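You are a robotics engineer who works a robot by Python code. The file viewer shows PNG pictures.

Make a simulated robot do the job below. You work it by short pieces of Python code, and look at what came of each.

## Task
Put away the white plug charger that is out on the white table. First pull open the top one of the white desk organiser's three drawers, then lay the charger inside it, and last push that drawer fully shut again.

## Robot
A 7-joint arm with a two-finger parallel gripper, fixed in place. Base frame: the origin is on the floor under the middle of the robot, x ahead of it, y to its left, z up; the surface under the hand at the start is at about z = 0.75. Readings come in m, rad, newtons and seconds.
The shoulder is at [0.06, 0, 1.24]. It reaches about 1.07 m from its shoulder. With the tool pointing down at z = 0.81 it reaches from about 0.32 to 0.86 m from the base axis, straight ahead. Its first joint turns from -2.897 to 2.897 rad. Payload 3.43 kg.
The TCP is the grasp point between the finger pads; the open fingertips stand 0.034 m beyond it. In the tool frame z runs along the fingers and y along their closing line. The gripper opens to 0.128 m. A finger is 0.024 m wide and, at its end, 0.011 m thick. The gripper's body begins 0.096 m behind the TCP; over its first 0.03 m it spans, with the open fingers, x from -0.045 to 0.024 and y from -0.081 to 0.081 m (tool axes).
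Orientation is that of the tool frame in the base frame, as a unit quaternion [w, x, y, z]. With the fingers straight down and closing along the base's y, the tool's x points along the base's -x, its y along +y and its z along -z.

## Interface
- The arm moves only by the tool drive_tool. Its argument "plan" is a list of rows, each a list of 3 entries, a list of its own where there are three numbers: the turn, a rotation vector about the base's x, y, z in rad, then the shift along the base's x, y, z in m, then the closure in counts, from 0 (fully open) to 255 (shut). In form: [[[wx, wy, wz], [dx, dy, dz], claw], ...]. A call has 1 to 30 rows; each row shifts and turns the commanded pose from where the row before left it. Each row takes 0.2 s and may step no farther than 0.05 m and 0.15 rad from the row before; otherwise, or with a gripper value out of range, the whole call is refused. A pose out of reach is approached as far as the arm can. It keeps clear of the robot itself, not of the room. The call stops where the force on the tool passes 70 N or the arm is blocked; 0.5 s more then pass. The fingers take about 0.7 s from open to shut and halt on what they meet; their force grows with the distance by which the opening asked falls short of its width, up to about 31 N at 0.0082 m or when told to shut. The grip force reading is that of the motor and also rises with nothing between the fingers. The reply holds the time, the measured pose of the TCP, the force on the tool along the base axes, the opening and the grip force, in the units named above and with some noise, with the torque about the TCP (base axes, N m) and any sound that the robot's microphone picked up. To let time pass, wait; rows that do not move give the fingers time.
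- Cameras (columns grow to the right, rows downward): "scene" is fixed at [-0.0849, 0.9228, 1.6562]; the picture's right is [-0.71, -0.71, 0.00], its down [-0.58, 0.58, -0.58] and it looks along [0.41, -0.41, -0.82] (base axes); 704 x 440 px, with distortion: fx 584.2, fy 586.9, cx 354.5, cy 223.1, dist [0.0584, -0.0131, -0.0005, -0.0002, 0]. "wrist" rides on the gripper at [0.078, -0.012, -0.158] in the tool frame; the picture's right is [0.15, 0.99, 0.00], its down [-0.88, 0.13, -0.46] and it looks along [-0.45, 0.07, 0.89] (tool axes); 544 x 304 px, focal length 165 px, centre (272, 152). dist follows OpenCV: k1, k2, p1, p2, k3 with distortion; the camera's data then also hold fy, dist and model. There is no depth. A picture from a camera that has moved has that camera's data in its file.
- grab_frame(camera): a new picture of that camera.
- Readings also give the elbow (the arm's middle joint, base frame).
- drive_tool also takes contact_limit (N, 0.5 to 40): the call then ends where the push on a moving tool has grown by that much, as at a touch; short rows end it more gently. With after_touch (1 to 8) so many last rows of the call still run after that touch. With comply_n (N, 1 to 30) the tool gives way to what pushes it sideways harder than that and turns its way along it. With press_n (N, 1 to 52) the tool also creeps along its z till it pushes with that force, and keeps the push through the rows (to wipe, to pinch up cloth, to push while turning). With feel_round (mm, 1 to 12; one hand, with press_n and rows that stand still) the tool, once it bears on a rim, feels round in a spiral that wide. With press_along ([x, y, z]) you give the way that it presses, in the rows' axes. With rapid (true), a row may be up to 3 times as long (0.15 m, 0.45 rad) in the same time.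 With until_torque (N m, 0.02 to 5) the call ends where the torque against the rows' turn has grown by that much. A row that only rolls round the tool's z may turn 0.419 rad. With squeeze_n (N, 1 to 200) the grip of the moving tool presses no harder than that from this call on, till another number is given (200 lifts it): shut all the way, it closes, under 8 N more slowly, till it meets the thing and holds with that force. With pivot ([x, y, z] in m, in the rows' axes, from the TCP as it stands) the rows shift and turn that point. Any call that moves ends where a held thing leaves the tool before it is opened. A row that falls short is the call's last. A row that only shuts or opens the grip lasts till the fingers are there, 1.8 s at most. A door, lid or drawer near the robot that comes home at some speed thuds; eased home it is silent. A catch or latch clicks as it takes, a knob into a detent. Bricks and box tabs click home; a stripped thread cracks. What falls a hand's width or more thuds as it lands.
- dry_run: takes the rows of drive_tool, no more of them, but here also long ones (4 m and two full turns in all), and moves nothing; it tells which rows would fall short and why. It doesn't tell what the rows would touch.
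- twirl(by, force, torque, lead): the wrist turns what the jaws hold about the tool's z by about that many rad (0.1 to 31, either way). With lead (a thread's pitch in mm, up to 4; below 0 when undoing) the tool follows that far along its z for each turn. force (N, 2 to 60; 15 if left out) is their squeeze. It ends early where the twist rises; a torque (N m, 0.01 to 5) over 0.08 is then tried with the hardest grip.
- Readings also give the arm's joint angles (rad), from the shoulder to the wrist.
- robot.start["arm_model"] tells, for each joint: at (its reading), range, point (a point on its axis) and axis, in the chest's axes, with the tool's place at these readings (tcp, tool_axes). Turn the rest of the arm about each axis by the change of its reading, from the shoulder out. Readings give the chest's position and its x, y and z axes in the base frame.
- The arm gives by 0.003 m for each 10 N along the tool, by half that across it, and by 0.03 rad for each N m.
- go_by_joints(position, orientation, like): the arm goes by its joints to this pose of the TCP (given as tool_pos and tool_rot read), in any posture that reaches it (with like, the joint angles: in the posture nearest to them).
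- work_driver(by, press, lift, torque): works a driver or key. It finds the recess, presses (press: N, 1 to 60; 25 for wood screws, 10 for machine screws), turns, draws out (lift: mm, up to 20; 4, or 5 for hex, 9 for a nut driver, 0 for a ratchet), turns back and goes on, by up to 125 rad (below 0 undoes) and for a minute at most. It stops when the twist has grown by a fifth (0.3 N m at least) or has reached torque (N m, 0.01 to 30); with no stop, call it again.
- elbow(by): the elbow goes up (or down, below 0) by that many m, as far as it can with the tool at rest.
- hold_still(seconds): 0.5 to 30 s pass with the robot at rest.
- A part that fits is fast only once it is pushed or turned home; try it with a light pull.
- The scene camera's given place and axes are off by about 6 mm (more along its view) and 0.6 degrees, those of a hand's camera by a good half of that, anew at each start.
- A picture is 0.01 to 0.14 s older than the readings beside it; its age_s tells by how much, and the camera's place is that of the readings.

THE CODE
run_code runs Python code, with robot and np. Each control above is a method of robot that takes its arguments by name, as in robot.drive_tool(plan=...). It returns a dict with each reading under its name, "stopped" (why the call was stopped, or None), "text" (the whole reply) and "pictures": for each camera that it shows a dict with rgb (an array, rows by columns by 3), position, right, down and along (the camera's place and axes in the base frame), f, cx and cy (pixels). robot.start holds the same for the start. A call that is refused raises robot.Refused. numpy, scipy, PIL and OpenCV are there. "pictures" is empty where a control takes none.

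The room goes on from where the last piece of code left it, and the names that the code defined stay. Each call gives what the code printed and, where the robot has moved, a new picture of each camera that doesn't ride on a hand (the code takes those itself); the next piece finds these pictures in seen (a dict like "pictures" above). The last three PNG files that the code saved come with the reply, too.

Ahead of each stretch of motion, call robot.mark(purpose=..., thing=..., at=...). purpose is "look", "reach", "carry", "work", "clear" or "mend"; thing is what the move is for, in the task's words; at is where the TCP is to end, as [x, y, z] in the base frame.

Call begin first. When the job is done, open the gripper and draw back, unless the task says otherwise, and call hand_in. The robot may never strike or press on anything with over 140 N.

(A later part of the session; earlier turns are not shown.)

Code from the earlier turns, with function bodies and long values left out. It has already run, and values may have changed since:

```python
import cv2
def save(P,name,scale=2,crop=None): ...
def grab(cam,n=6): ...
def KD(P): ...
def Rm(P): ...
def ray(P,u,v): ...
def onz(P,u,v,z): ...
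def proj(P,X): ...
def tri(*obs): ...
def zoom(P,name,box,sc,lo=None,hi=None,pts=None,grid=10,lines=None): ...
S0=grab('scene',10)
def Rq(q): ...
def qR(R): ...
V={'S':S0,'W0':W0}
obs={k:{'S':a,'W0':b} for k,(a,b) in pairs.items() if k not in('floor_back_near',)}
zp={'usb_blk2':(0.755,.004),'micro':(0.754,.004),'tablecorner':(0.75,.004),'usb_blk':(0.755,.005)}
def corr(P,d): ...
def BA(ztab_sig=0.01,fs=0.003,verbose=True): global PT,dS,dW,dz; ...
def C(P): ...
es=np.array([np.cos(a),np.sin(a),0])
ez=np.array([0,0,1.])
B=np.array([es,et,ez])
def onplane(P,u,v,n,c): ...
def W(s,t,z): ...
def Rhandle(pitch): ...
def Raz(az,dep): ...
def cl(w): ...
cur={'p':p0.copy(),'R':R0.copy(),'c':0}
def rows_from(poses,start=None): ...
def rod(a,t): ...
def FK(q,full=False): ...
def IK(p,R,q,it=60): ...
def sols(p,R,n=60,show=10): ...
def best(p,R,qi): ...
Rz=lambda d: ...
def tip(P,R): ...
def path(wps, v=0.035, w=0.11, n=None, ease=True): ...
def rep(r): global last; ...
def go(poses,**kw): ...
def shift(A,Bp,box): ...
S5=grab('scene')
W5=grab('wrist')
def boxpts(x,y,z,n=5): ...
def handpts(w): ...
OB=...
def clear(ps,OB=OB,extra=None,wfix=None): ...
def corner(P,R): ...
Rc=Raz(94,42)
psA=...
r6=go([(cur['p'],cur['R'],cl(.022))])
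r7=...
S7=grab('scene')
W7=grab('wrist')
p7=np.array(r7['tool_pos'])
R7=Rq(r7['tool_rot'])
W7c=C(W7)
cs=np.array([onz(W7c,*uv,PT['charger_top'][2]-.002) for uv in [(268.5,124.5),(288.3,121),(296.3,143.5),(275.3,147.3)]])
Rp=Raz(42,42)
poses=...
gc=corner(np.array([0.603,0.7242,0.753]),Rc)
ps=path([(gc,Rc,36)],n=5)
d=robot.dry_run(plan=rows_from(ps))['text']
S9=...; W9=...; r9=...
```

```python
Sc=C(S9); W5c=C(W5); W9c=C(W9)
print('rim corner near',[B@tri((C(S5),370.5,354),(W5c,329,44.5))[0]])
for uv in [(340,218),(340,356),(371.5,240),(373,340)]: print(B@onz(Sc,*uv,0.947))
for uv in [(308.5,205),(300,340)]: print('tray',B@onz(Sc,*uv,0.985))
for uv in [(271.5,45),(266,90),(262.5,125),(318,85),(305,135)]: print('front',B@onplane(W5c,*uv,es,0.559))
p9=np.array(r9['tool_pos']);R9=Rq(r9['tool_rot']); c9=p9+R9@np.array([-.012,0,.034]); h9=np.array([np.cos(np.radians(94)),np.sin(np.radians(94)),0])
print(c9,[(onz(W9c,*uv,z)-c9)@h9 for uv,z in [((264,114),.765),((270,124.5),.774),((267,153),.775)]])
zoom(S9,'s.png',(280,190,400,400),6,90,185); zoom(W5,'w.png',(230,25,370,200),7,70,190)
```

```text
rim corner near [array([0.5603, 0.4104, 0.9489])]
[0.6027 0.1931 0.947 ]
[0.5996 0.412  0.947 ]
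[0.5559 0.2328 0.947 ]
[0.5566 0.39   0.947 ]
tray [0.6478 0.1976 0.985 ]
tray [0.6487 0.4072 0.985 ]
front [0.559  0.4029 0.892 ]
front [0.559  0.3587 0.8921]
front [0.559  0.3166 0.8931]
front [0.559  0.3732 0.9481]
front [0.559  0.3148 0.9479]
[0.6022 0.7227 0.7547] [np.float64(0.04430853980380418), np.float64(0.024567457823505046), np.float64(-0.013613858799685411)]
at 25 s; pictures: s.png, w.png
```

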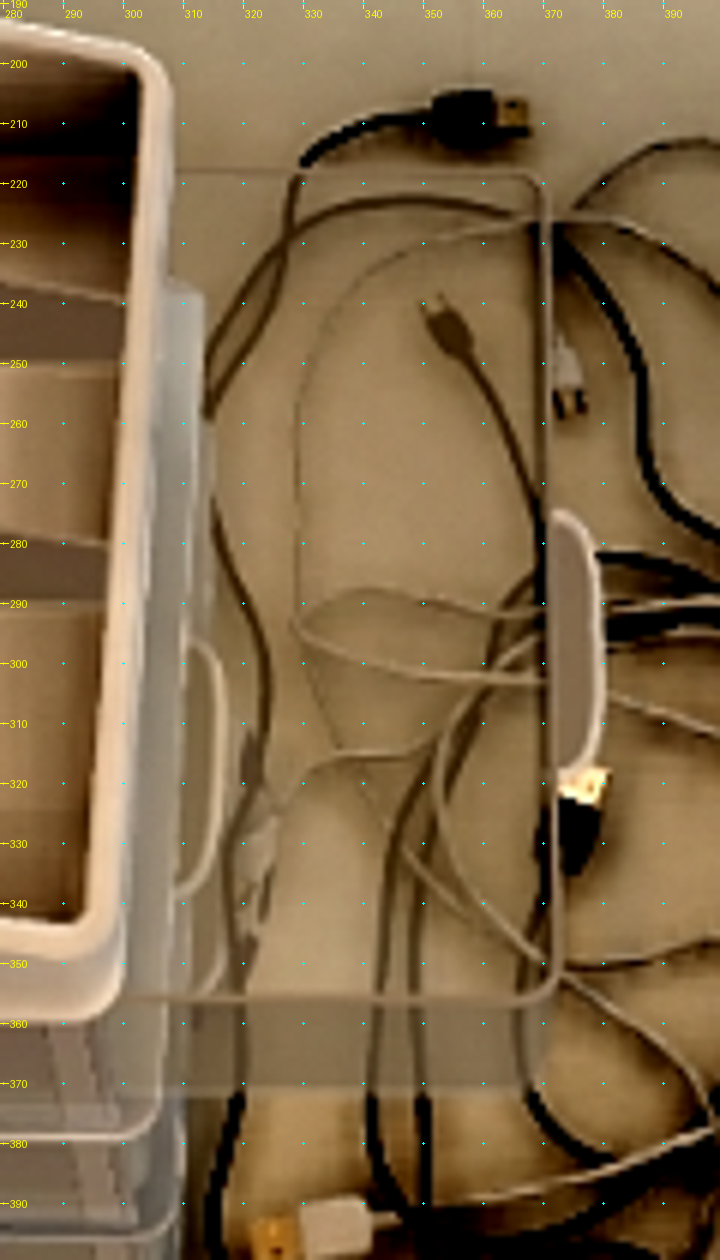

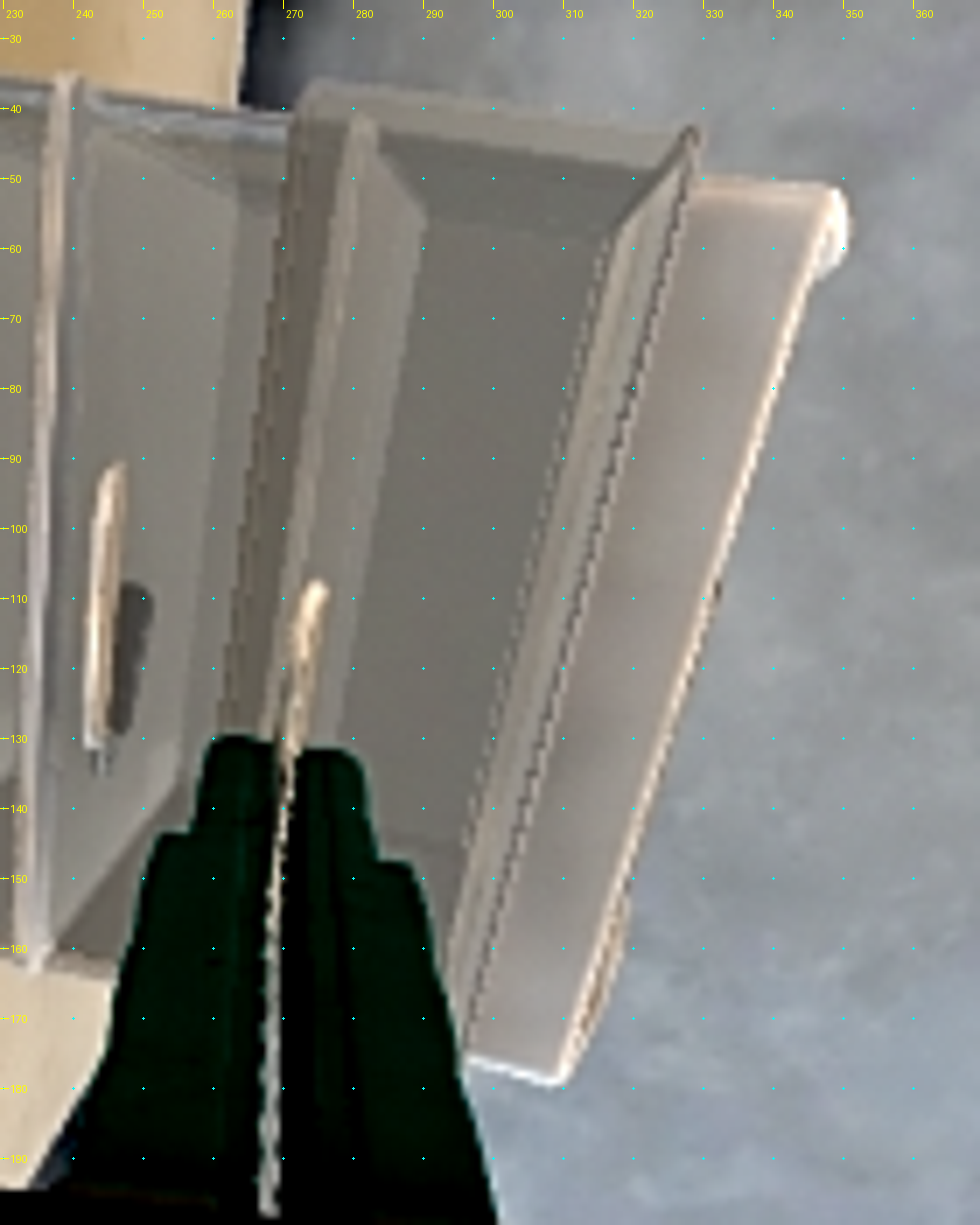

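```python
Rp=Raz(45,42)
hv=R9.T@h9; uv_=R9.T@ez
def chp(hs,ys,zs): return np.array([np.array([-.012,0,.034])+a*hv+b*np.array([0,1,0])+c*uv_ for a,b,c in boxpts(hs,ys,zs)])
CH=np.vstack([chp((-.016,.027),(-.018,.018),(-.005,.022)),chp((.027,.046),(-.012,.012),(.006,.013))])
OB2={'tray':((.647,.183,.951),(.826,.422,1.02)),'org':((.64,.183,.75),(.826,.422,.888)),'side':((.555,.183,.89),(.826,.198,.949)),'front':((.554,.19,.89),(.561,.412,.949)),'table':OB['table']}
def cw(s,t,z,az,dep,c=255,v=.04):
    R=Raz(az,dep); return (corner(W(s,t,z),R),R,c,v)
print(B@c9)
psB=path([cw(.905,.06,.815,92,42,v=.03),cw(.77,.05,.90,60,50),cw(.61,.09,.98,44,48),cw(.572,.2,.995,44,44),cw(.585,.30,.975,45,42,v=.035)],w=0.125)
psC_w=[cw(.592,.30,.945,45,42),cw(.612,.30,.917,45,42),cw(.632,.30,.897,45,42)]
clear(psB+[x[:3] for x in psC_w],OB2,CH,0.035)
rw=rows_from(psB); print(max(np.linalg.norm(r[0]) for r in rw),max(np.linalg.norm(r[1]) for r in rw))
print(robot.dry_run(plan=rows_from(psB+[x[:3] for x in psC_w]+[cw(.53,.3,.98,45,42)[:3],cw(.525,.3,.92,45,42)[:3],cw(.64,.3,.92,45,42)[:3]]))['text'])
q=np.array(r9['joint angles'])
for p,R,c in psB+[x[:3] for x in psC_w]:
    q,ok=IK(p,R,q); print(q.round(2),ok)
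```

```text
[0.9367 0.0868 0.7547]
0 [0.923 0.071 0.793] 255 {'tray': 0.125, 'org': 0.101, 'side': 0.102, 'front': 0.271, 'table': 0.007}
1 [0.915 0.064 0.81 ] 255 {'tray': 0.122, 'org': 0.107, 'side': 0.107, 'front': 0.268, 'table': 0.023}
2 [0.902 0.053 0.834] 255 {'tray': 0.121, 'org': 0.113, 'side': 0.116, 'front': 0.263, 'table': 0.047}
3 [0.886 0.043 0.856] 255 {'tray': 0.12, 'org': 0.115, 'side': 0.117, 'front': 0.251, 'table': 0.068}
4 [0.862 0.039 0.875] 255 {'tray': 0.112, 'org': 0.111, 'side': 0.112, 'front': 0.223, 'table': 0.087}
5 [0.832 0.039 0.894] 255 {'tray': 0.1, 'org': 0.105, 'side': 0.105, 'front': 0.19, 'table': 0.104}
6 [0.799 0.042 0.912] 255 {'tray': 0.087, 'org': 0.103, 'side': 0.1, 'front': 0.159, 'table': 0.12}
7 [0.766 0.046 0.929] 255 {'tray': 0.073, 'org': 0.104, 'side': 0.091, 'front': 0.131, 'table': 0.137}
8 [0.734 0.049 0.947] 255 {'tray': 0.066, 'org': 0.106, 'side': 0.087, 'front': 0.111, 'table': 0.155}
9 [0.697 0.053 0.967] 255 {'tray': 0.067, 'org': 0.11, 'side': 0.09, 'front': 0.099, 'table': 0.175}
10 [0.659 0.06  0.987] 255 {'tray': 0.083, 'org': 0.114, 'side': 0.093, 'front': 0.1, 'table': 0.195}
11 [0.624 0.071 1.003] 255 {'tray': 0.076, 'org': 0.116, 'side': 0.085, 'front': 0.107, 'table': 0.211}
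12 [0.596 0.09  1.013] 255 {'tray': 0.067, 'org': 0.113, 'side': 0.072, 'front': 0.089, 'table': 0.222}
13 [0.576 0.122 1.02 ] 255 {'tray': 0.051, 'org': 0.104, 'side': 0.05, 'front': 0.062, 'table': 0.23}
14 [0.563 0.162 1.025] 255 {'tray': 0.024, 'org': 0.104, 'side': 0.037, 'front': 0.041, 'table': 0.236}
15 [0.556 0.2   1.027] 255 {'tray': 0.028, 'org': 0.109, 'side': 0.04, 'front': 0.042, 'table': 0.239}
16 [0.554 0.233 1.025] 255 {'tray': 0.03, 'org': 0.108, 'side': 0.042, 'front': 0.039, 'table': 0.237}
17 [0.558 0.267 1.018] 255 {'tray': 0.026, 'org': 0.1, 'side': 0.055, 'front': 0.032, 'table': 0.231}
18 [0.564 0.289 1.011] 255 {'tray': 0.02, 'org': 0.092, 'side': 0.07, 'front': 0.025, 'table': 0.224}
19 [0.568 0.3   1.007] 255 {'tray': 0.016, 'org': 0.087, 'side': 0.078, 'front': 0.022, 'table': 0.22}
20 [0.575 0.3   0.977] 255 {'tray': 0.009, 'org': 0.056, 'side': 0.068, 'front': 0.015, 'table': 0.19}
21 [0.595 0.3   0.949] 255 {'tray': 0.014, 'org': 0.024, 'side': 0.064, 'front': 0.01, 'table': 0.162}
22 [0.615 0.3   0.929] 255 {'tray': 0.026, 'org': 0.004, 'side': 0.043, 'front': 0.008, 'table': 0.142}
0.12244706485530345 0.042893197557392806
every row is in reach
[-0.59  1.45 -2.57  0.59 -2.74 -0.54  1.6 ] True
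[-0.54  1.52 -2.55  0.74 -2.73 -0.47  1.57] True
[-0.47  1.6  -2.53  0.91 -2.72 -0.4   1.55] True
[-0.42  1.69 -2.51  1.08 -2.69 -0.28  1.56] True
[-0.38  1.79 -2.5   1.29 -2.64 -0.1   1.61] True
[-0.36  1.87 -2.48  1.48 -2.58  0.08  1.67] True
[-0.34  1.95 -2.46  1.64 -2.52  0.24  1.73] True
[-0.35  2.02 -2.44  1.77 -2.44  0.39  1.81] True
[-0.33  2.07 -2.39  1.9  -2.42  0.52  1.88] True
[-0.3   2.12 -2.33  2.03 -2.42  0.64  1.96] True
[-0.28  2.16 -2.28  2.15 -2.4   0.75  2.05] True
[-0.26  2.16 -2.18  2.24 -2.35  0.9   2.09] True
[-0.29  2.16 -2.13  2.3  -2.29  1.03  2.16] True
[-0.37  2.16 -2.1   2.33 -2.27  1.12  2.22] True
[-0.47  2.15 -2.09  2.32 -2.24  1.2   2.26] True
[-0.56  2.13 -2.08  2.29 -2.21  1.27  2.29] True
[-0.64  2.1  -2.09  2.24 -2.19  1.31  2.3 ] True
[-0.72  2.06 -2.1   2.17 -2.18  1.33  2.29] True
[-0.77  2.03 -2.11  2.11 -2.19  1.34  2.28] True
[-0.79  2.02 -2.12  2.08 -2.19  1.34  2.27] True
[-0.81  1.96 -2.16  2.05 -2.24  1.34  2.29] True
[-0.82  1.91 -2.2   1.99 -2.29  1.3   2.28] True
[-0.82  1.87 -2.23  1.93 -2.33  1.27  2.26] True
at 25 s; pictures: scene
```

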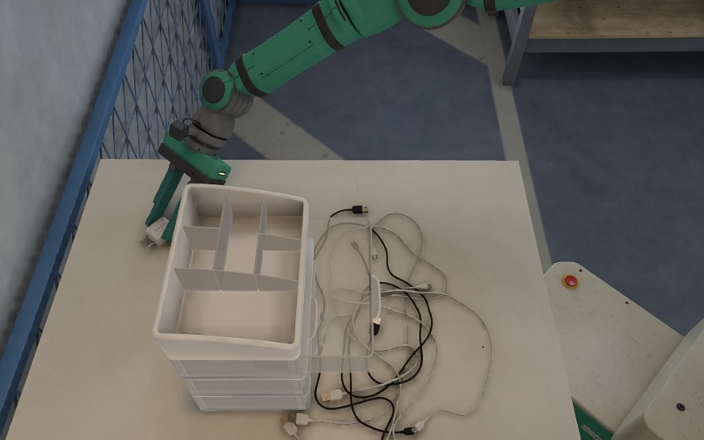

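```python
psB=path([cw(.905,.06,.815,92,42,v=.03),cw(.77,.05,.90,60,50),cw(.605,.087,.98,44,48),cw(.564,.2,.995,44,44),cw(.583,.30,.975,45,42,v=.035)],w=0.125)
d=robot.dry_run(plan=rows_from(psB))['text']; print(d)
if d.startswith('every'):
    robot.mark(purpose="carry",thing="white plug charger",at=cw(.635,.30,.897,45,42)[0].tolist())
    r10=go(psB)
    W10=grab('wrist'); S10=grab('scene'); save(W10,'w.png',3); zoom(S10,'s.png',(260,190,460,400),5,grid=20)
```

```text
every row is in reach
time: 29.5
tool_pos: [0.1886, 0.6101, 1.0085]
tool_rot: [-0.155, 0.843, 0.352, 0.377]
contact_force: [0.5, 0.7, -0.3]
moment: [0.01, 0.04, 0.0]
grip_width: 0.0349
gripper_force: 20.8
joint angles: [-0.682, 1.787, -1.899, 2.091, -2.304, 1.571, 2.1]
elbow: [0.3684, 0.3008, 1.3217]
joints allow a turn about the tool's z of: [1.571, -1.396]
chest position: [0.06, -0.0003, 1.2411]
chest axes: [[1.0, -0.0014, 0.0001], [0.0014, 1.0, -0.0001], [-0.0001, 0.0001, 1.0]]
stz [0.5642 0.299  1.0085] F stz [ 0.8483  0.1429 -0.3   ] err [-0.0015 -0.0009  0.0018] [-0.0041 -0.0016  0.0039]
at 29 s; pictures: scene, w.png, s.png
```

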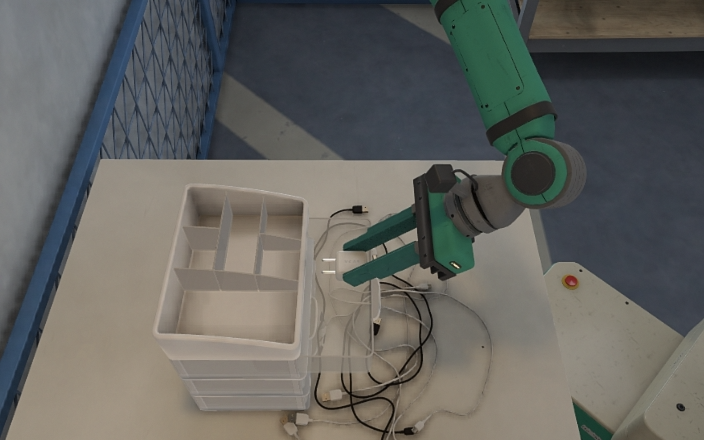

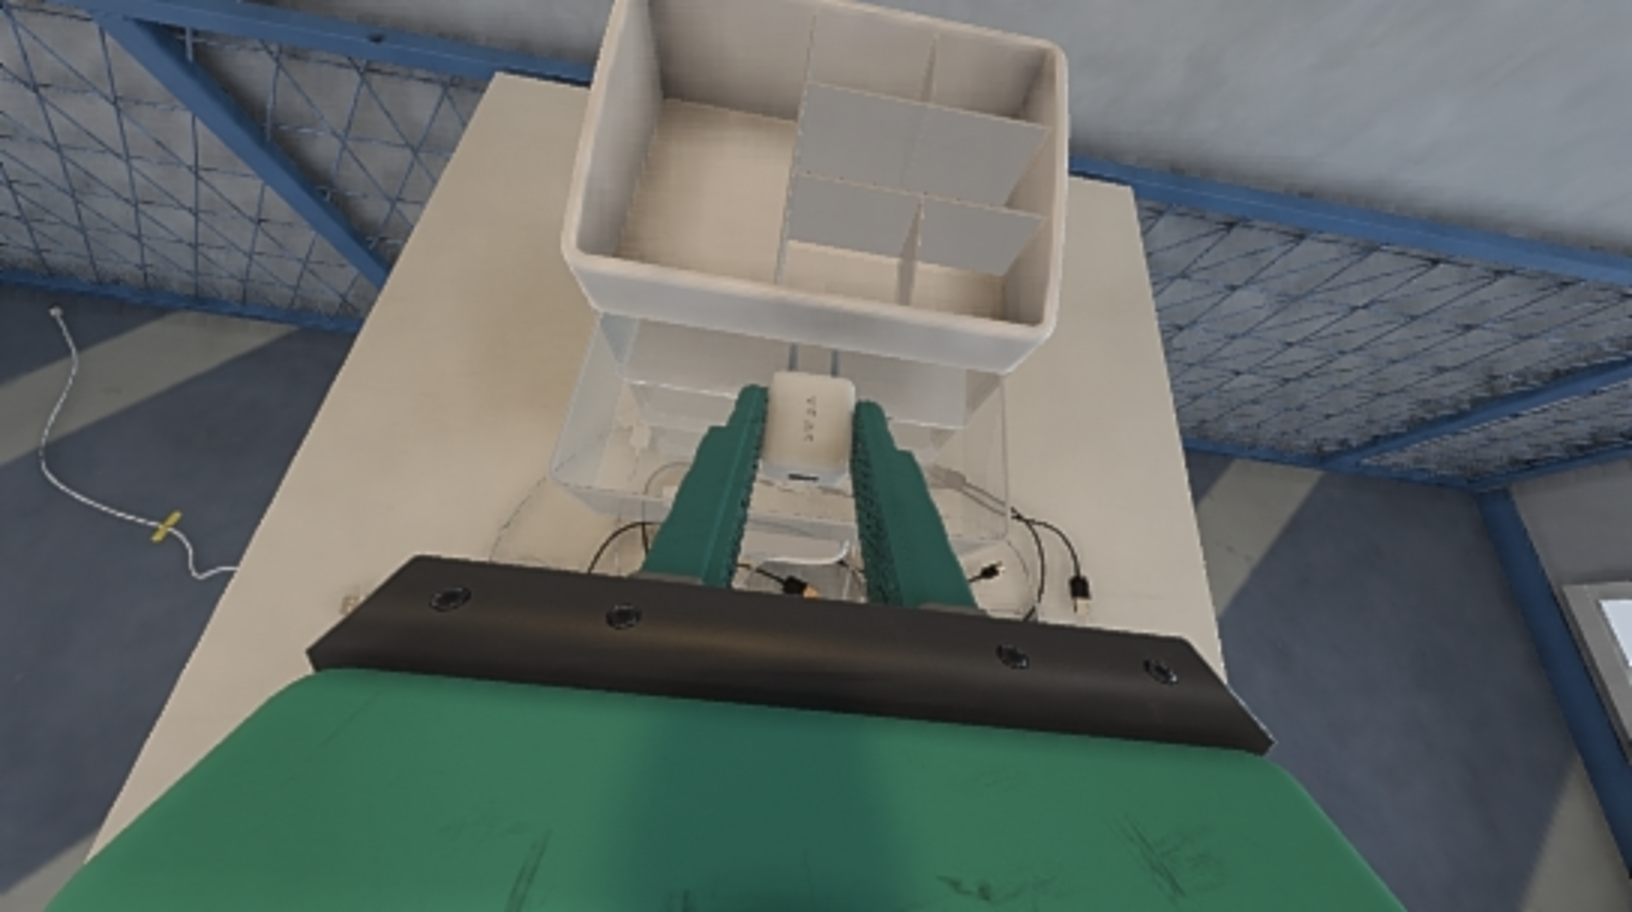

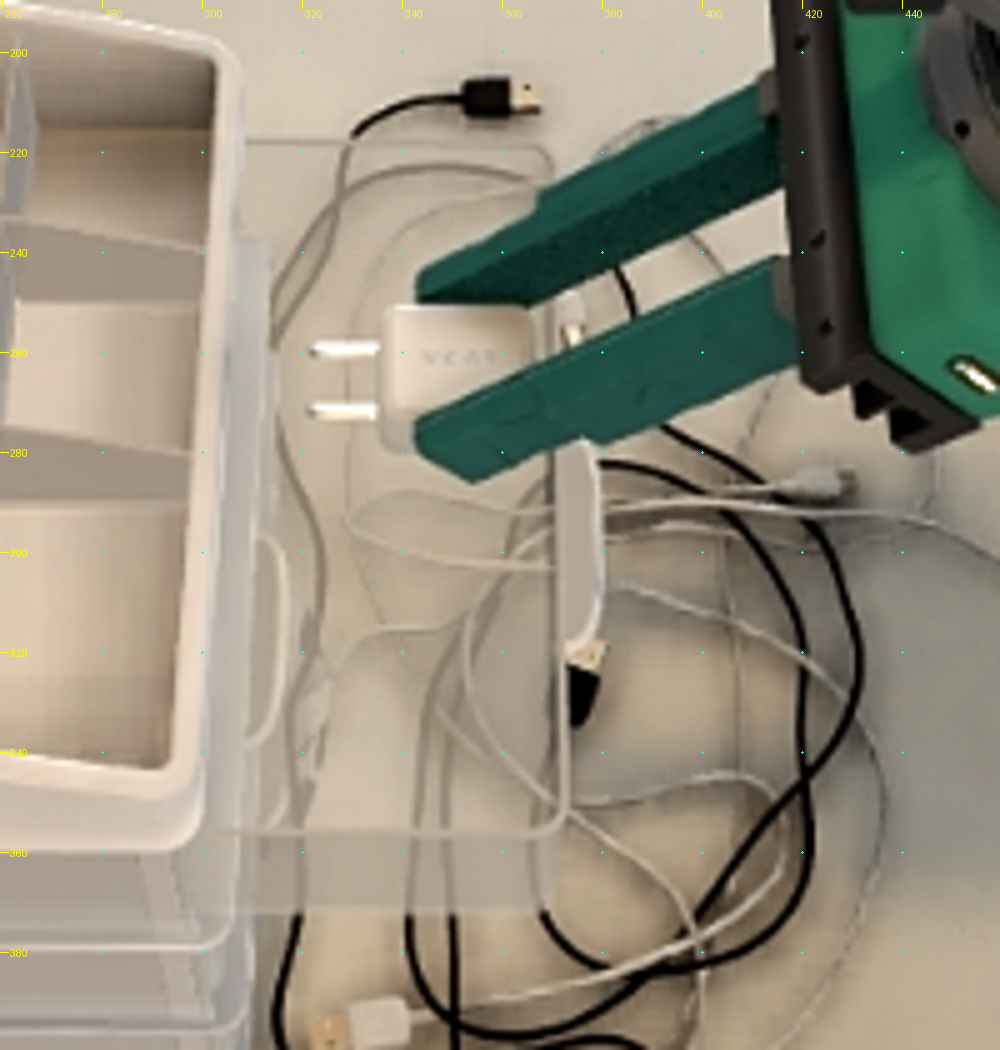

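```python
psC=path([cw(.592,.30,.944,45,42,v=.012),cw(.614,.30,.916,45,42,v=.012),cw(.635,.30,.898,45,42,v=.01),cw(.638,.30,.8925,45,42,v=.003)],ease=False)
print(len(psC))
r11=go(psC,contact_limit=2)
print('corner',B@(np.array(r11['tool_pos'])+Rq(r11['tool_rot'])@np.array([-.012,0,.034])))
W11=grab('wrist'); S11=grab('scene'); save(W11,'w.png',3); zoom(S11,'s.png',(260,190,460,400),5,grid=20); print(shift(S10,S11,(175,180,290,365)))
```

```text
11
time: 34.2
tool_pos: [0.2259, 0.6472, 0.9279]
tool_rot: [-0.156, 0.843, 0.352, 0.376]
contact_force: [-0.2, 0.2, 1.4]
moment: [-0.01, 0.06, -0.01]
grip_width: 0.0349
gripper_force: 20.1
joint angles: [-0.695, 1.679, -2.019, 1.929, -2.44, 1.445, 2.073]
elbow: [0.3729, 0.3065, 1.268]
joints allow a turn about the tool's z of: [1.396, -2.269]
chest position: [0.0613, -0.001, 1.2403]
chest axes: [[1.0, 0.0, -0.0005], [0.0, 1.0, -0.0001], [0.0005, 0.0001, 1.0]]
stopped in row 11: the force on the tool changed by as much as was asked; the commanded pose now lies on the row's line, as far along as the tool got
stz [0.6169 0.299  0.9279] F stz [-0.0005  0.2828  1.4   ] err [-0.0039 -0.001   0.0037] [-0.0017 -0.0006  0.0049]
corner [0.6341 0.299  0.8962]
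(0.999295994673989, array([[ 1.    , -0.0002, -0.0012],
       [ 0.0002,  1.    , -0.0273]], dtype=float32))
at 34 s; pictures: scene, w.png, s.png
```

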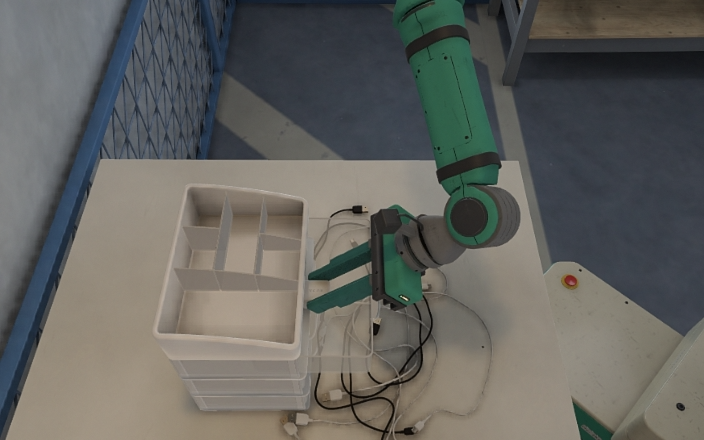

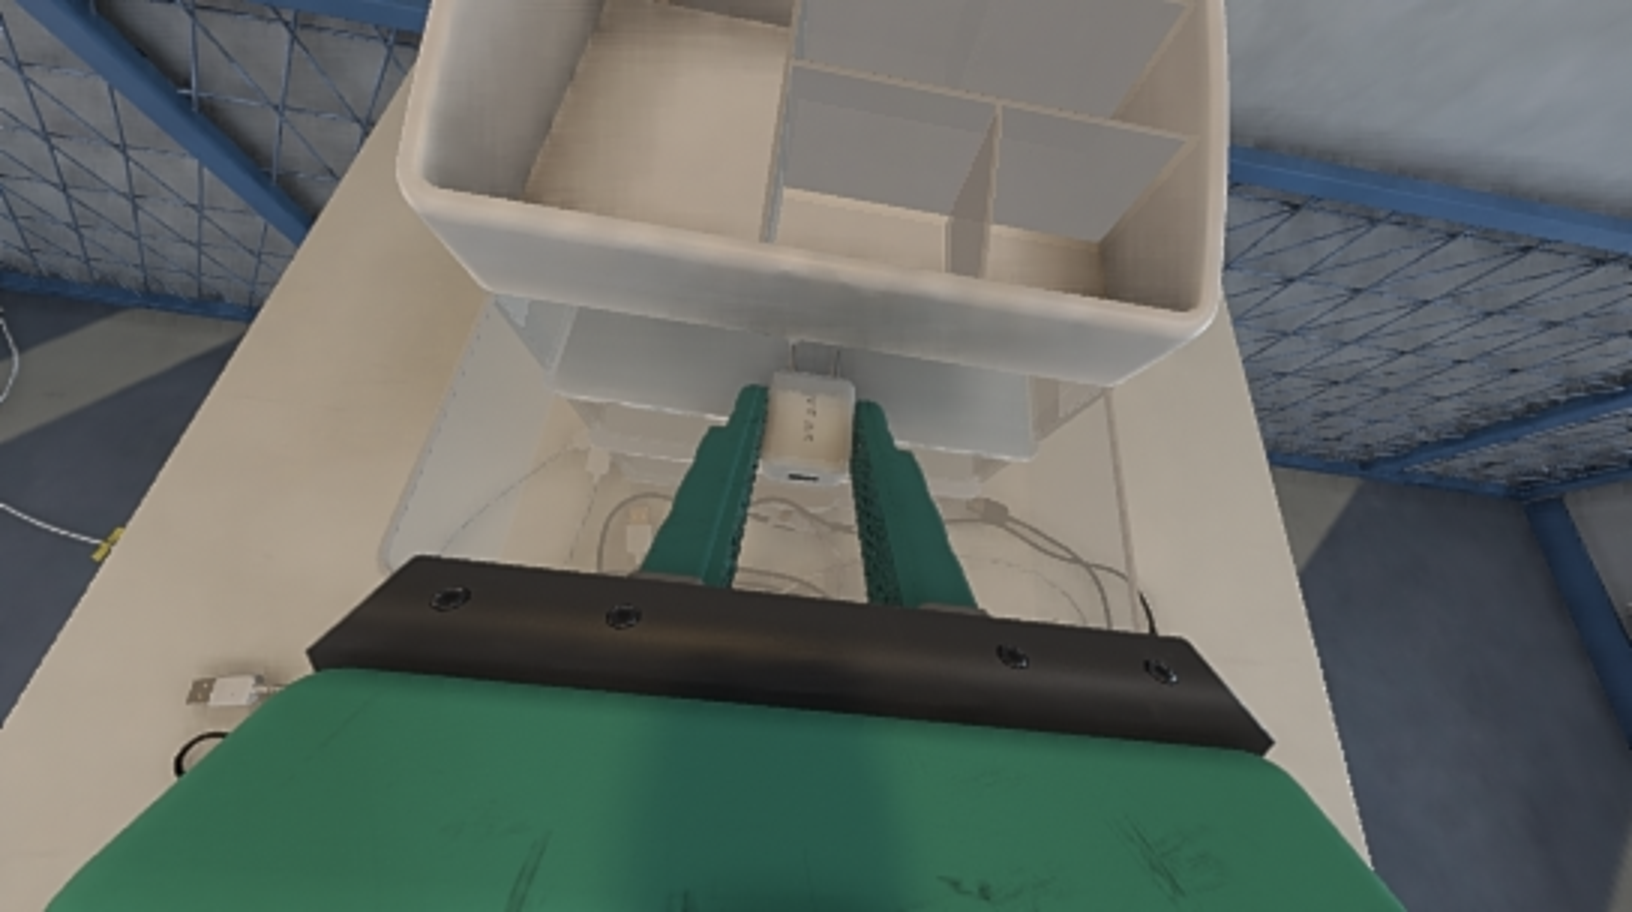

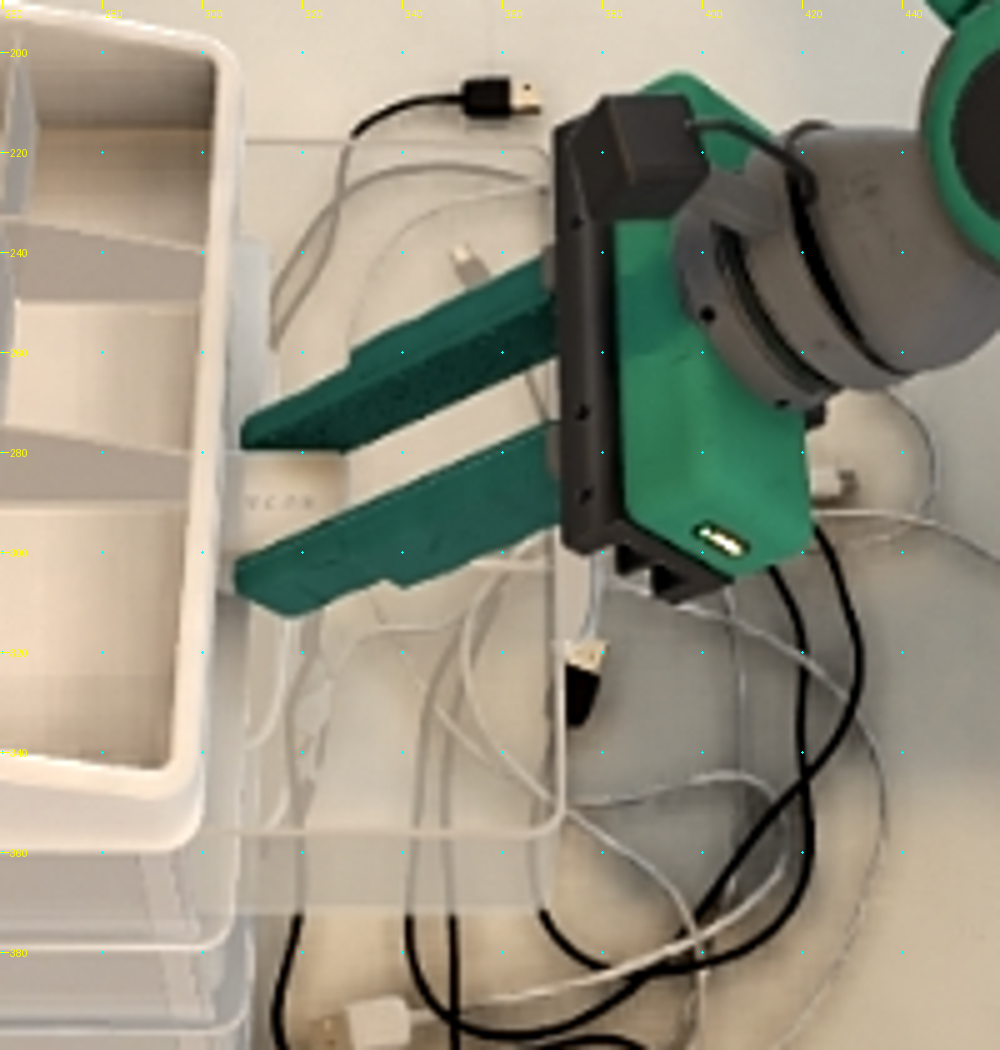

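```python
cur['p']=np.array(r11['tool_pos'])-B.T@np.array([-.0015,-.001,.0018]); cur['R']=Rp
robot.mark(purpose="clear",thing="white plug charger",at=cw(.56,.30,.968,45,42)[0].tolist())
r12=go([(cur['p'],Rp,cl(.056))])
psD=path([cw(.607,.30,.925,45,42,cl(.056),.02),cw(.572,.30,.962,45,42,cl(.056),.025),cw(.54,.301,.966,45,42,cl(.04),.02),cw(.526,.302,.948,45,42,cl(.03),.018),cw(.528,.303,.916,45,42,cl(.03),.018)])
OB3=dict(OB2); OB3['handle']=OB['handle']; OB3.pop('table'); OB3.pop('side')
clear(psD,OB3)
d=robot.dry_run(plan=rows_from(psD+[cw(.64,.303,.916,45,42)[:3]]))['text']; print(d)
if d.startswith('every') and r12['grip_width']>0.05:
    robot.mark(purpose="reach",thing="top drawer front",at=psD[-1][0].tolist())
    r13=go(psD)
    W13=grab('wrist'); S13=grab('scene'); save(W13,'w.png',3); zoom(S13,'s.png',(260,190,460,400),5,grid=20); print(shift(S10,S13,(175,180,290,365)))
```

```text
time: 34.8
tool_pos: [0.2261, 0.647, 0.9275]
tool_rot: [-0.155, 0.843, 0.35, 0.377]
contact_force: [1.0, 0.4, 0.4]
mean force: [-0.07, -0.18, 0.23]
moment: [0.01, -0.01, -0.02]
grip_width: 0.0561
gripper_force: 0.1
joint angles: [-0.693, 1.679, -2.019, 1.929, -2.44, 1.443, 2.072]
elbow: [0.3694, 0.305, 1.2683]
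joints allow a turn about the tool's z of: [1.396, -2.269]
chest position: [0.0598, 0.0011, 1.239]
chest axes: [[1.0, -0.0011, 0.0001], [0.0011, 1.0, -0.0001], [-0.0001, 0.0001, 1.0]]
stz [0.6169 0.2987 0.9275] F stz [ 0.9907 -0.4225  0.4   ] err [-0.0015 -0.0013  0.0014] [-0.0026 -0.0022  0.0005]
0 [0.614 0.3   0.93 ] 143 {'tray': 0.025, 'org': 0.014, 'front': 0.009, 'handle': 0.039}
1 [0.606 0.3   0.939] 143 {'tray': 0.024, 'org': 0.026, 'front': 0.01, 'handle': 0.04}
2 [0.592 0.3   0.954] 143 {'tray': 0.024, 'org': 0.046, 'front': 0.012, 'handle': 0.043}
3 [0.576 0.3   0.974] 143 {'tray': 0.037, 'org': 0.072, 'front': 0.017, 'handle': 0.047}
4 [0.559 0.3   0.992] 143 {'tray': 0.055, 'org': 0.097, 'front': 0.019, 'handle': 0.054}
5 [0.539 0.3   0.996] 157 {'tray': 0.075, 'org': 0.114, 'front': 0.016, 'handle': 0.056}
6 [0.521 0.301 0.997] 176 {'tray': 0.093, 'org': 0.128, 'front': 0.023, 'handle': 0.057}
7 [0.509 0.302 0.983] 192 {'tray': 0.104, 'org': 0.127, 'front': 0.022, 'handle': 0.045}
8 [0.509 0.302 0.966] 195 {'tray': 0.105, 'org': 0.117, 'front': 0.012, 'handle': 0.03}
9 [0.51  0.303 0.954] 195 {'tray': 0.104, 'org': 0.11, 'front': 0.011, 'handle': 0.02}
10 [0.511 0.303 0.948] 195 {'tray': 0.104, 'org': 0.106, 'front': 0.01, 'handle': 0.015}
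every row is in reach
time: 37.2
tool_pos: [0.1475, 0.5753, 0.9523]
tool_rot: [-0.156, 0.843, 0.35, 0.379]
contact_force: [0.2, 0.0, 0.7]
moment: [0.0, 0.03, 0.02]
grip_width: 0.0303
gripper_force: 0.1
joint angles: [-0.761, 1.698, -1.986, 2.157, -2.384, 1.667, 2.25]
elbow: [0.3468, 0.3234, 1.2792]
joints allow a turn about the tool's z of: [1.222, -1.92]
chest position: [0.06, 0.0011, 1.239]
chest axes: [[1.0, 0.0001, 0.0001], [-0.0001, 1.0, -0.0001], [-0.0001, 0.0001, 1.0]]
stz [0.5106 0.3034 0.9523] F stz [ 0.1417 -0.1412  0.7   ] err [-0.0002  0.0004  0.0046] [-0.0023 -0.0063  0.0006]
(0.9990059637871815, array([[ 1.    , -0.0003,  0.0434],
       [ 0.0003,  1.    ,  0.0025]], dtype=float32))
at 37 s; pictures: scene, w.png, s.png
```

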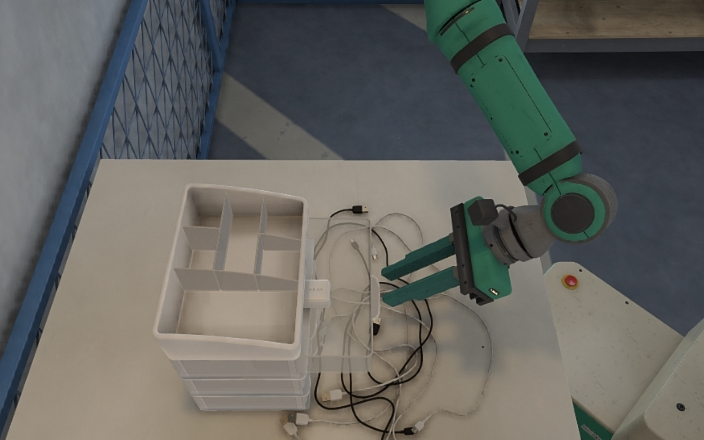

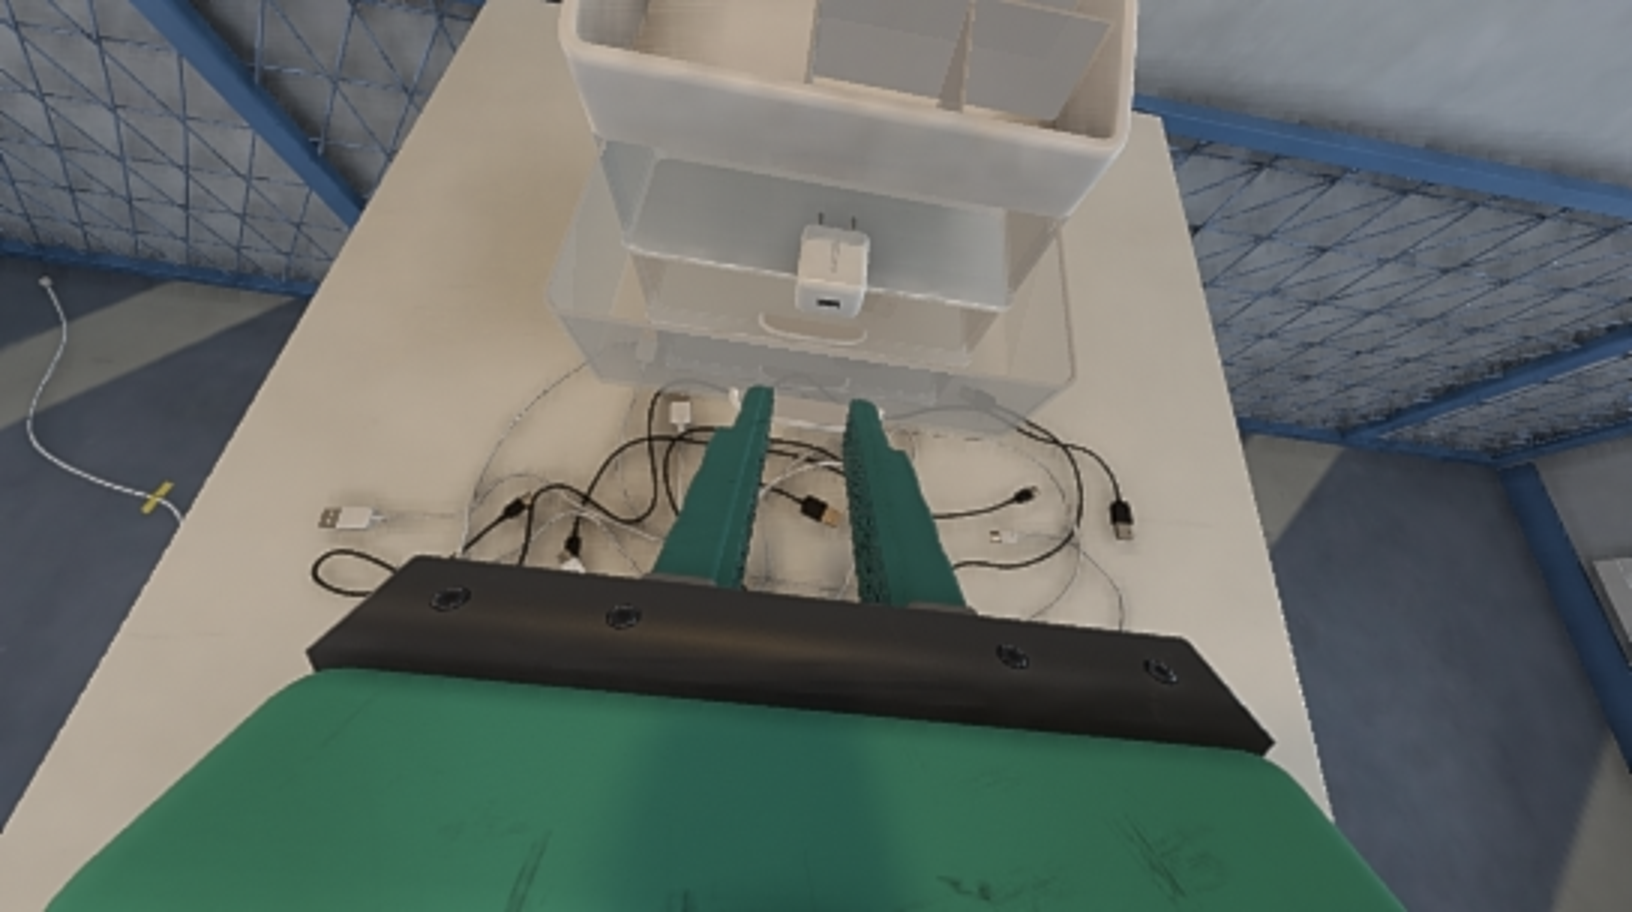

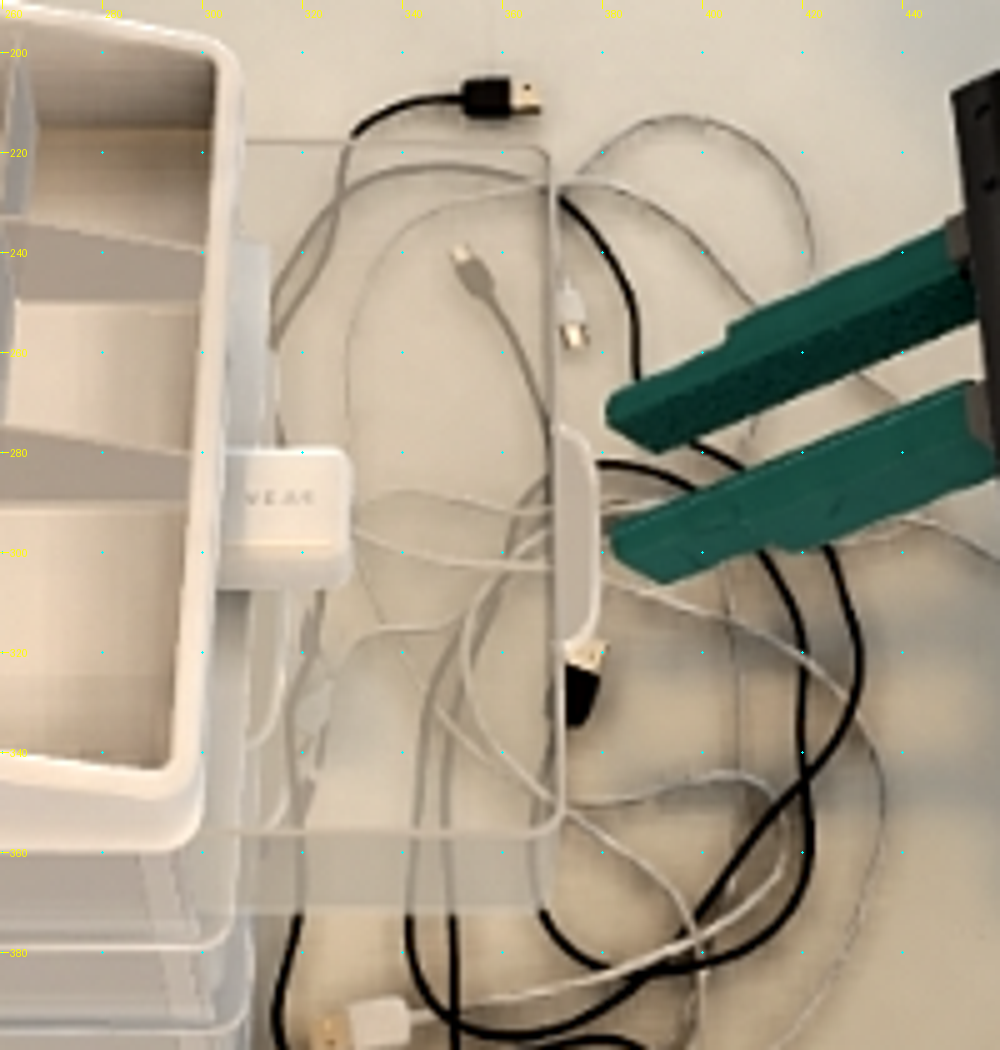

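```python
psE=path([cw(.54,.303,.9125,45,42,cl(.03),.006),cw(.628,.303,.9125,45,42,cl(.03),.011),cw(.640,.303,.9125,45,42,cl(.03),.003)],ease=False)
robot.mark(purpose="work",thing="top drawer",at=psE[-1][0].tolist())
r14=go(psE,contact_limit=7)
print('corner',B@(np.array(r14['tool_pos'])+Rq(r14['tool_rot'])@np.array([-.012,0,.034])))
W14=grab('wrist'); S14=grab('scene'); save(W14,'w.png',3); zoom(S14,'s.png',(260,180,380,430),5,60,190); print(shift(S10,S14,(175,180,290,365)),shift(S0,S14,(175,180,290,365)))
```

```text
time: 43.3
tool_pos: [0.2294, 0.6534, 0.948]
tool_rot: [-0.156, 0.843, 0.349, 0.378]
contact_force: [-2.5, -1.1, 0.4]
moment: [-0.01, 0.03, 0.08]
grip_width: 0.0304
gripper_force: 0.2
joint angles: [-0.686, 1.702, -1.997, 1.925, -2.414, 1.438, 2.051]
elbow: [0.3728, 0.3027, 1.2818]
joints allow a turn about the tool's z of: [1.571, -1.92]
chest position: [0.0597, 0.001, 1.239]
chest axes: [[1.0, 0.0003, 0.0001], [-0.0003, 1.0, -0.0001], [-0.0001, 0.0001, 1.0]]
heard: thud
stz [0.6237 0.3009 0.948 ] F stz [-2.5473  0.9855  0.4   ] err [ 0.0009 -0.0021  0.0038] [-0.0008 -0.0049 -0.0007]
corner [0.6411 0.3009 0.9164]
(0.9791128027565591, array([[ 1.    ,  0.0059, -3.705 ],
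       [-0.0059,  1.    , -0.2445]], dtype=float32)) (0.981453714695947, array([[ 1.    ,  0.0083, -0.1267],
       [-0.0083,  1.    , -1.1297]], dtype=float32))
at 43 s; pictures: scene, w.png, s.png
```

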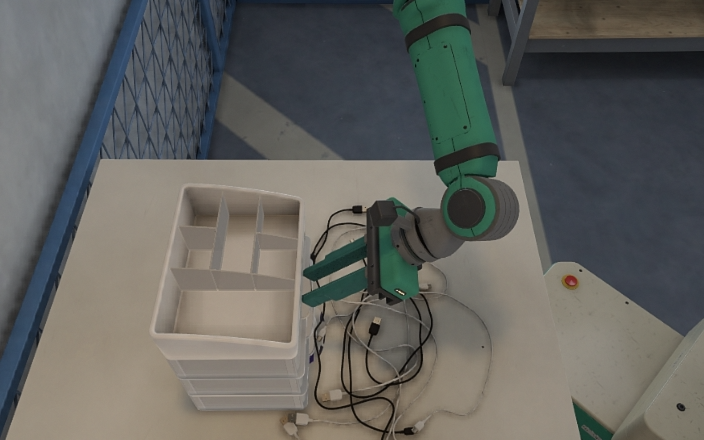

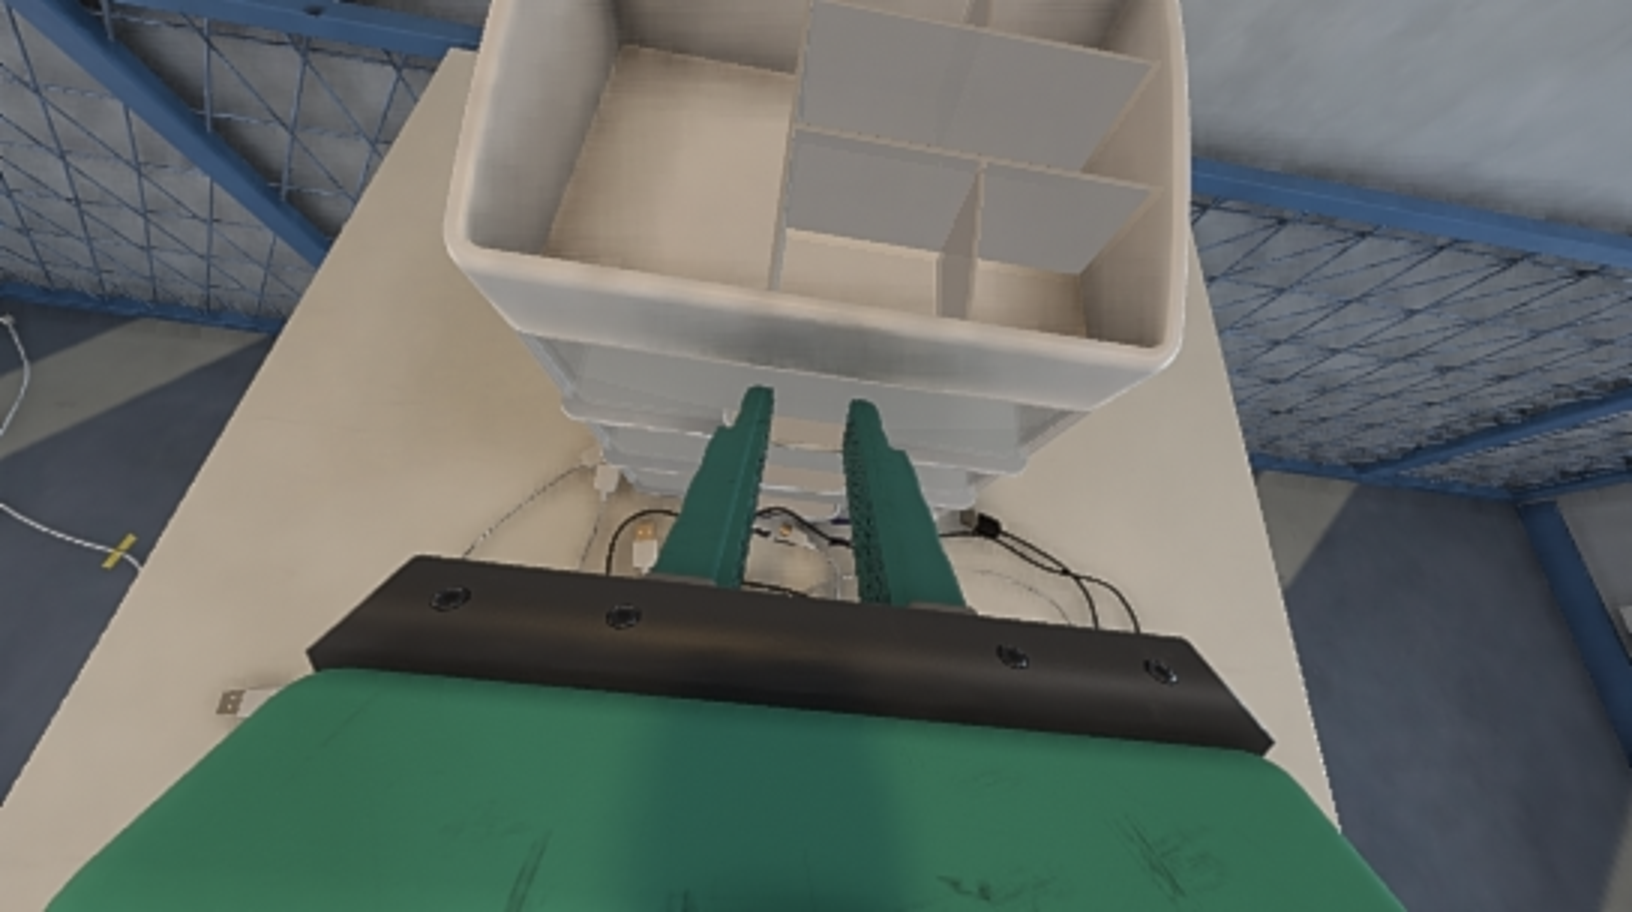

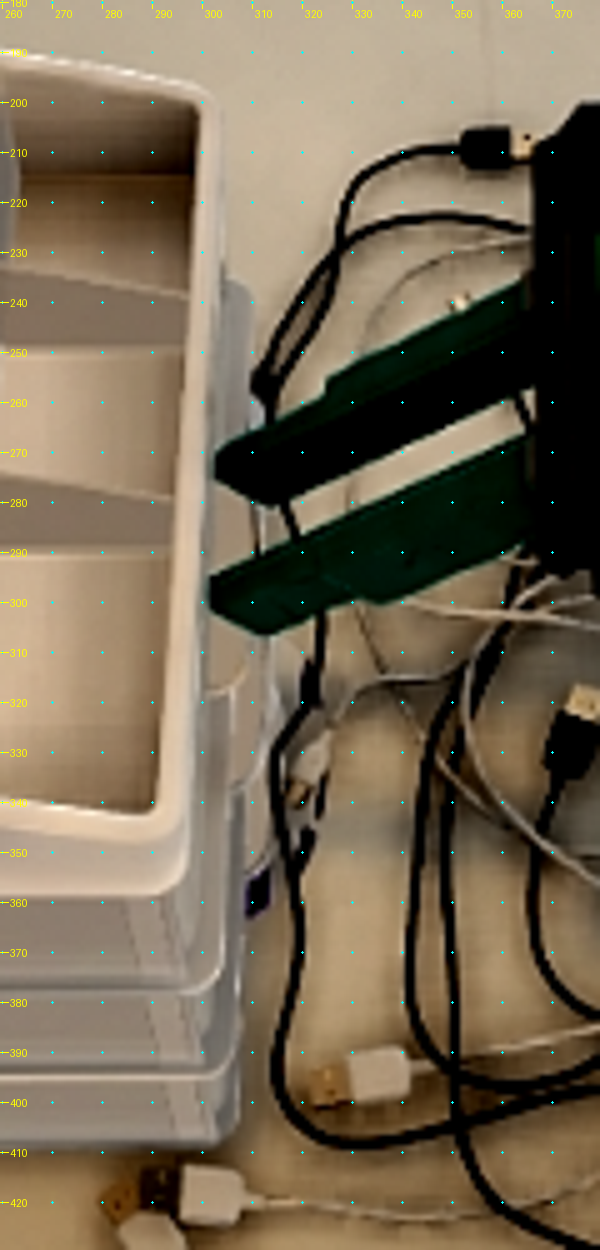

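```python
psF=path([cw(.615,.303,.92,45,42,cl(.03),.025),cw(.52,.303,.95,45,42,0,.03)])
robot.mark(purpose="clear",thing="top drawer",at=psF[-1][0].tolist())
r15=go(psF)
W15=grab('wrist'); S15=grab('scene',10); zoom(W15,'w.png',(170,0,400,170),6)
cc,M=shift(S0,S15,(175,180,290,365)); print(cc,M)
M2=M.copy(); o=np.array([175,180]); M2[:,2]=M[:,2]+o-M[:,:2]@o
al=cv2.warpAffine(S15['rgb'].astype(np.float32),M2,(704,440),flags=cv2.INTER_CUBIC|cv2.WARP_INVERSE_MAP)
both={'rgb':np.hstack([S0['rgb'][260:415,270:335],al[260:415,270:335]])}
zoom(both,'cmp.png',(0,0,130,155),8,60,190,grid=500)
for im in (S0['rgb'],al): print(im[290:300,298:316].mean((0,2)).round(0), im[324:330,302:318].mean((0,2)).round(0))
zoom({'rgb':np.hstack([S0['rgb'][170:440,130:510],S15['rgb'][170:440,130:510]])},'all.png',(0,0,760,270),2,0,220,grid=1000)
```

```text
time: 45.8
tool_pos: [0.1422, 0.5695, 0.9863]
tool_rot: [-0.156, 0.843, 0.35, 0.376]
contact_force: [-0.4, -1.0, 0.9]
moment: [-0.04, -0.02, 0.02]
grip_width: 0.1277
gripper_force: 0.0
joint angles: [-0.749, 1.747, -1.925, 2.196, -2.316, 1.686, 2.239]
elbow: [0.3501, 0.3232, 1.3046]
joints allow a turn about the tool's z of: [1.047, -1.571]
chest position: [0.0599, 0.0011, 1.239]
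chest axes: [[1.0, 0.0001, 0.0001], [-0.0001, 1.0, -0.0001], [-0.0001, 0.0001, 1.0]]
stz [0.5027 0.303  0.9863] F stz [-0.9892 -0.426   0.9   ] err [-0.      0.0001  0.0046] [-0.0002 -0.0013  0.0016]
0.9826889413426032 [[ 1.      0.0078 -0.0948]
 [-0.0078  1.     -1.1198]]
[158. 154. 142. 129. 129. 130. 130. 130. 130. 130. 130. 132. 152. 152.
 124. 119. 122. 124.] [124. 125. 126. 136. 135. 129. 129. 129. 128. 125. 147. 139. 107.  81.
  59.  58.]
[154. 146. 137. 130. 129. 130. 130. 130. 130. 130. 127. 137. 159. 148.
 125. 123. 125. 126.] [127. 129. 132. 143. 131. 129. 129. 128. 128. 133. 148. 132. 107.  98.
  68.  60.]
at 46 s; pictures: scene, w.png, cmp.png, all.png
```

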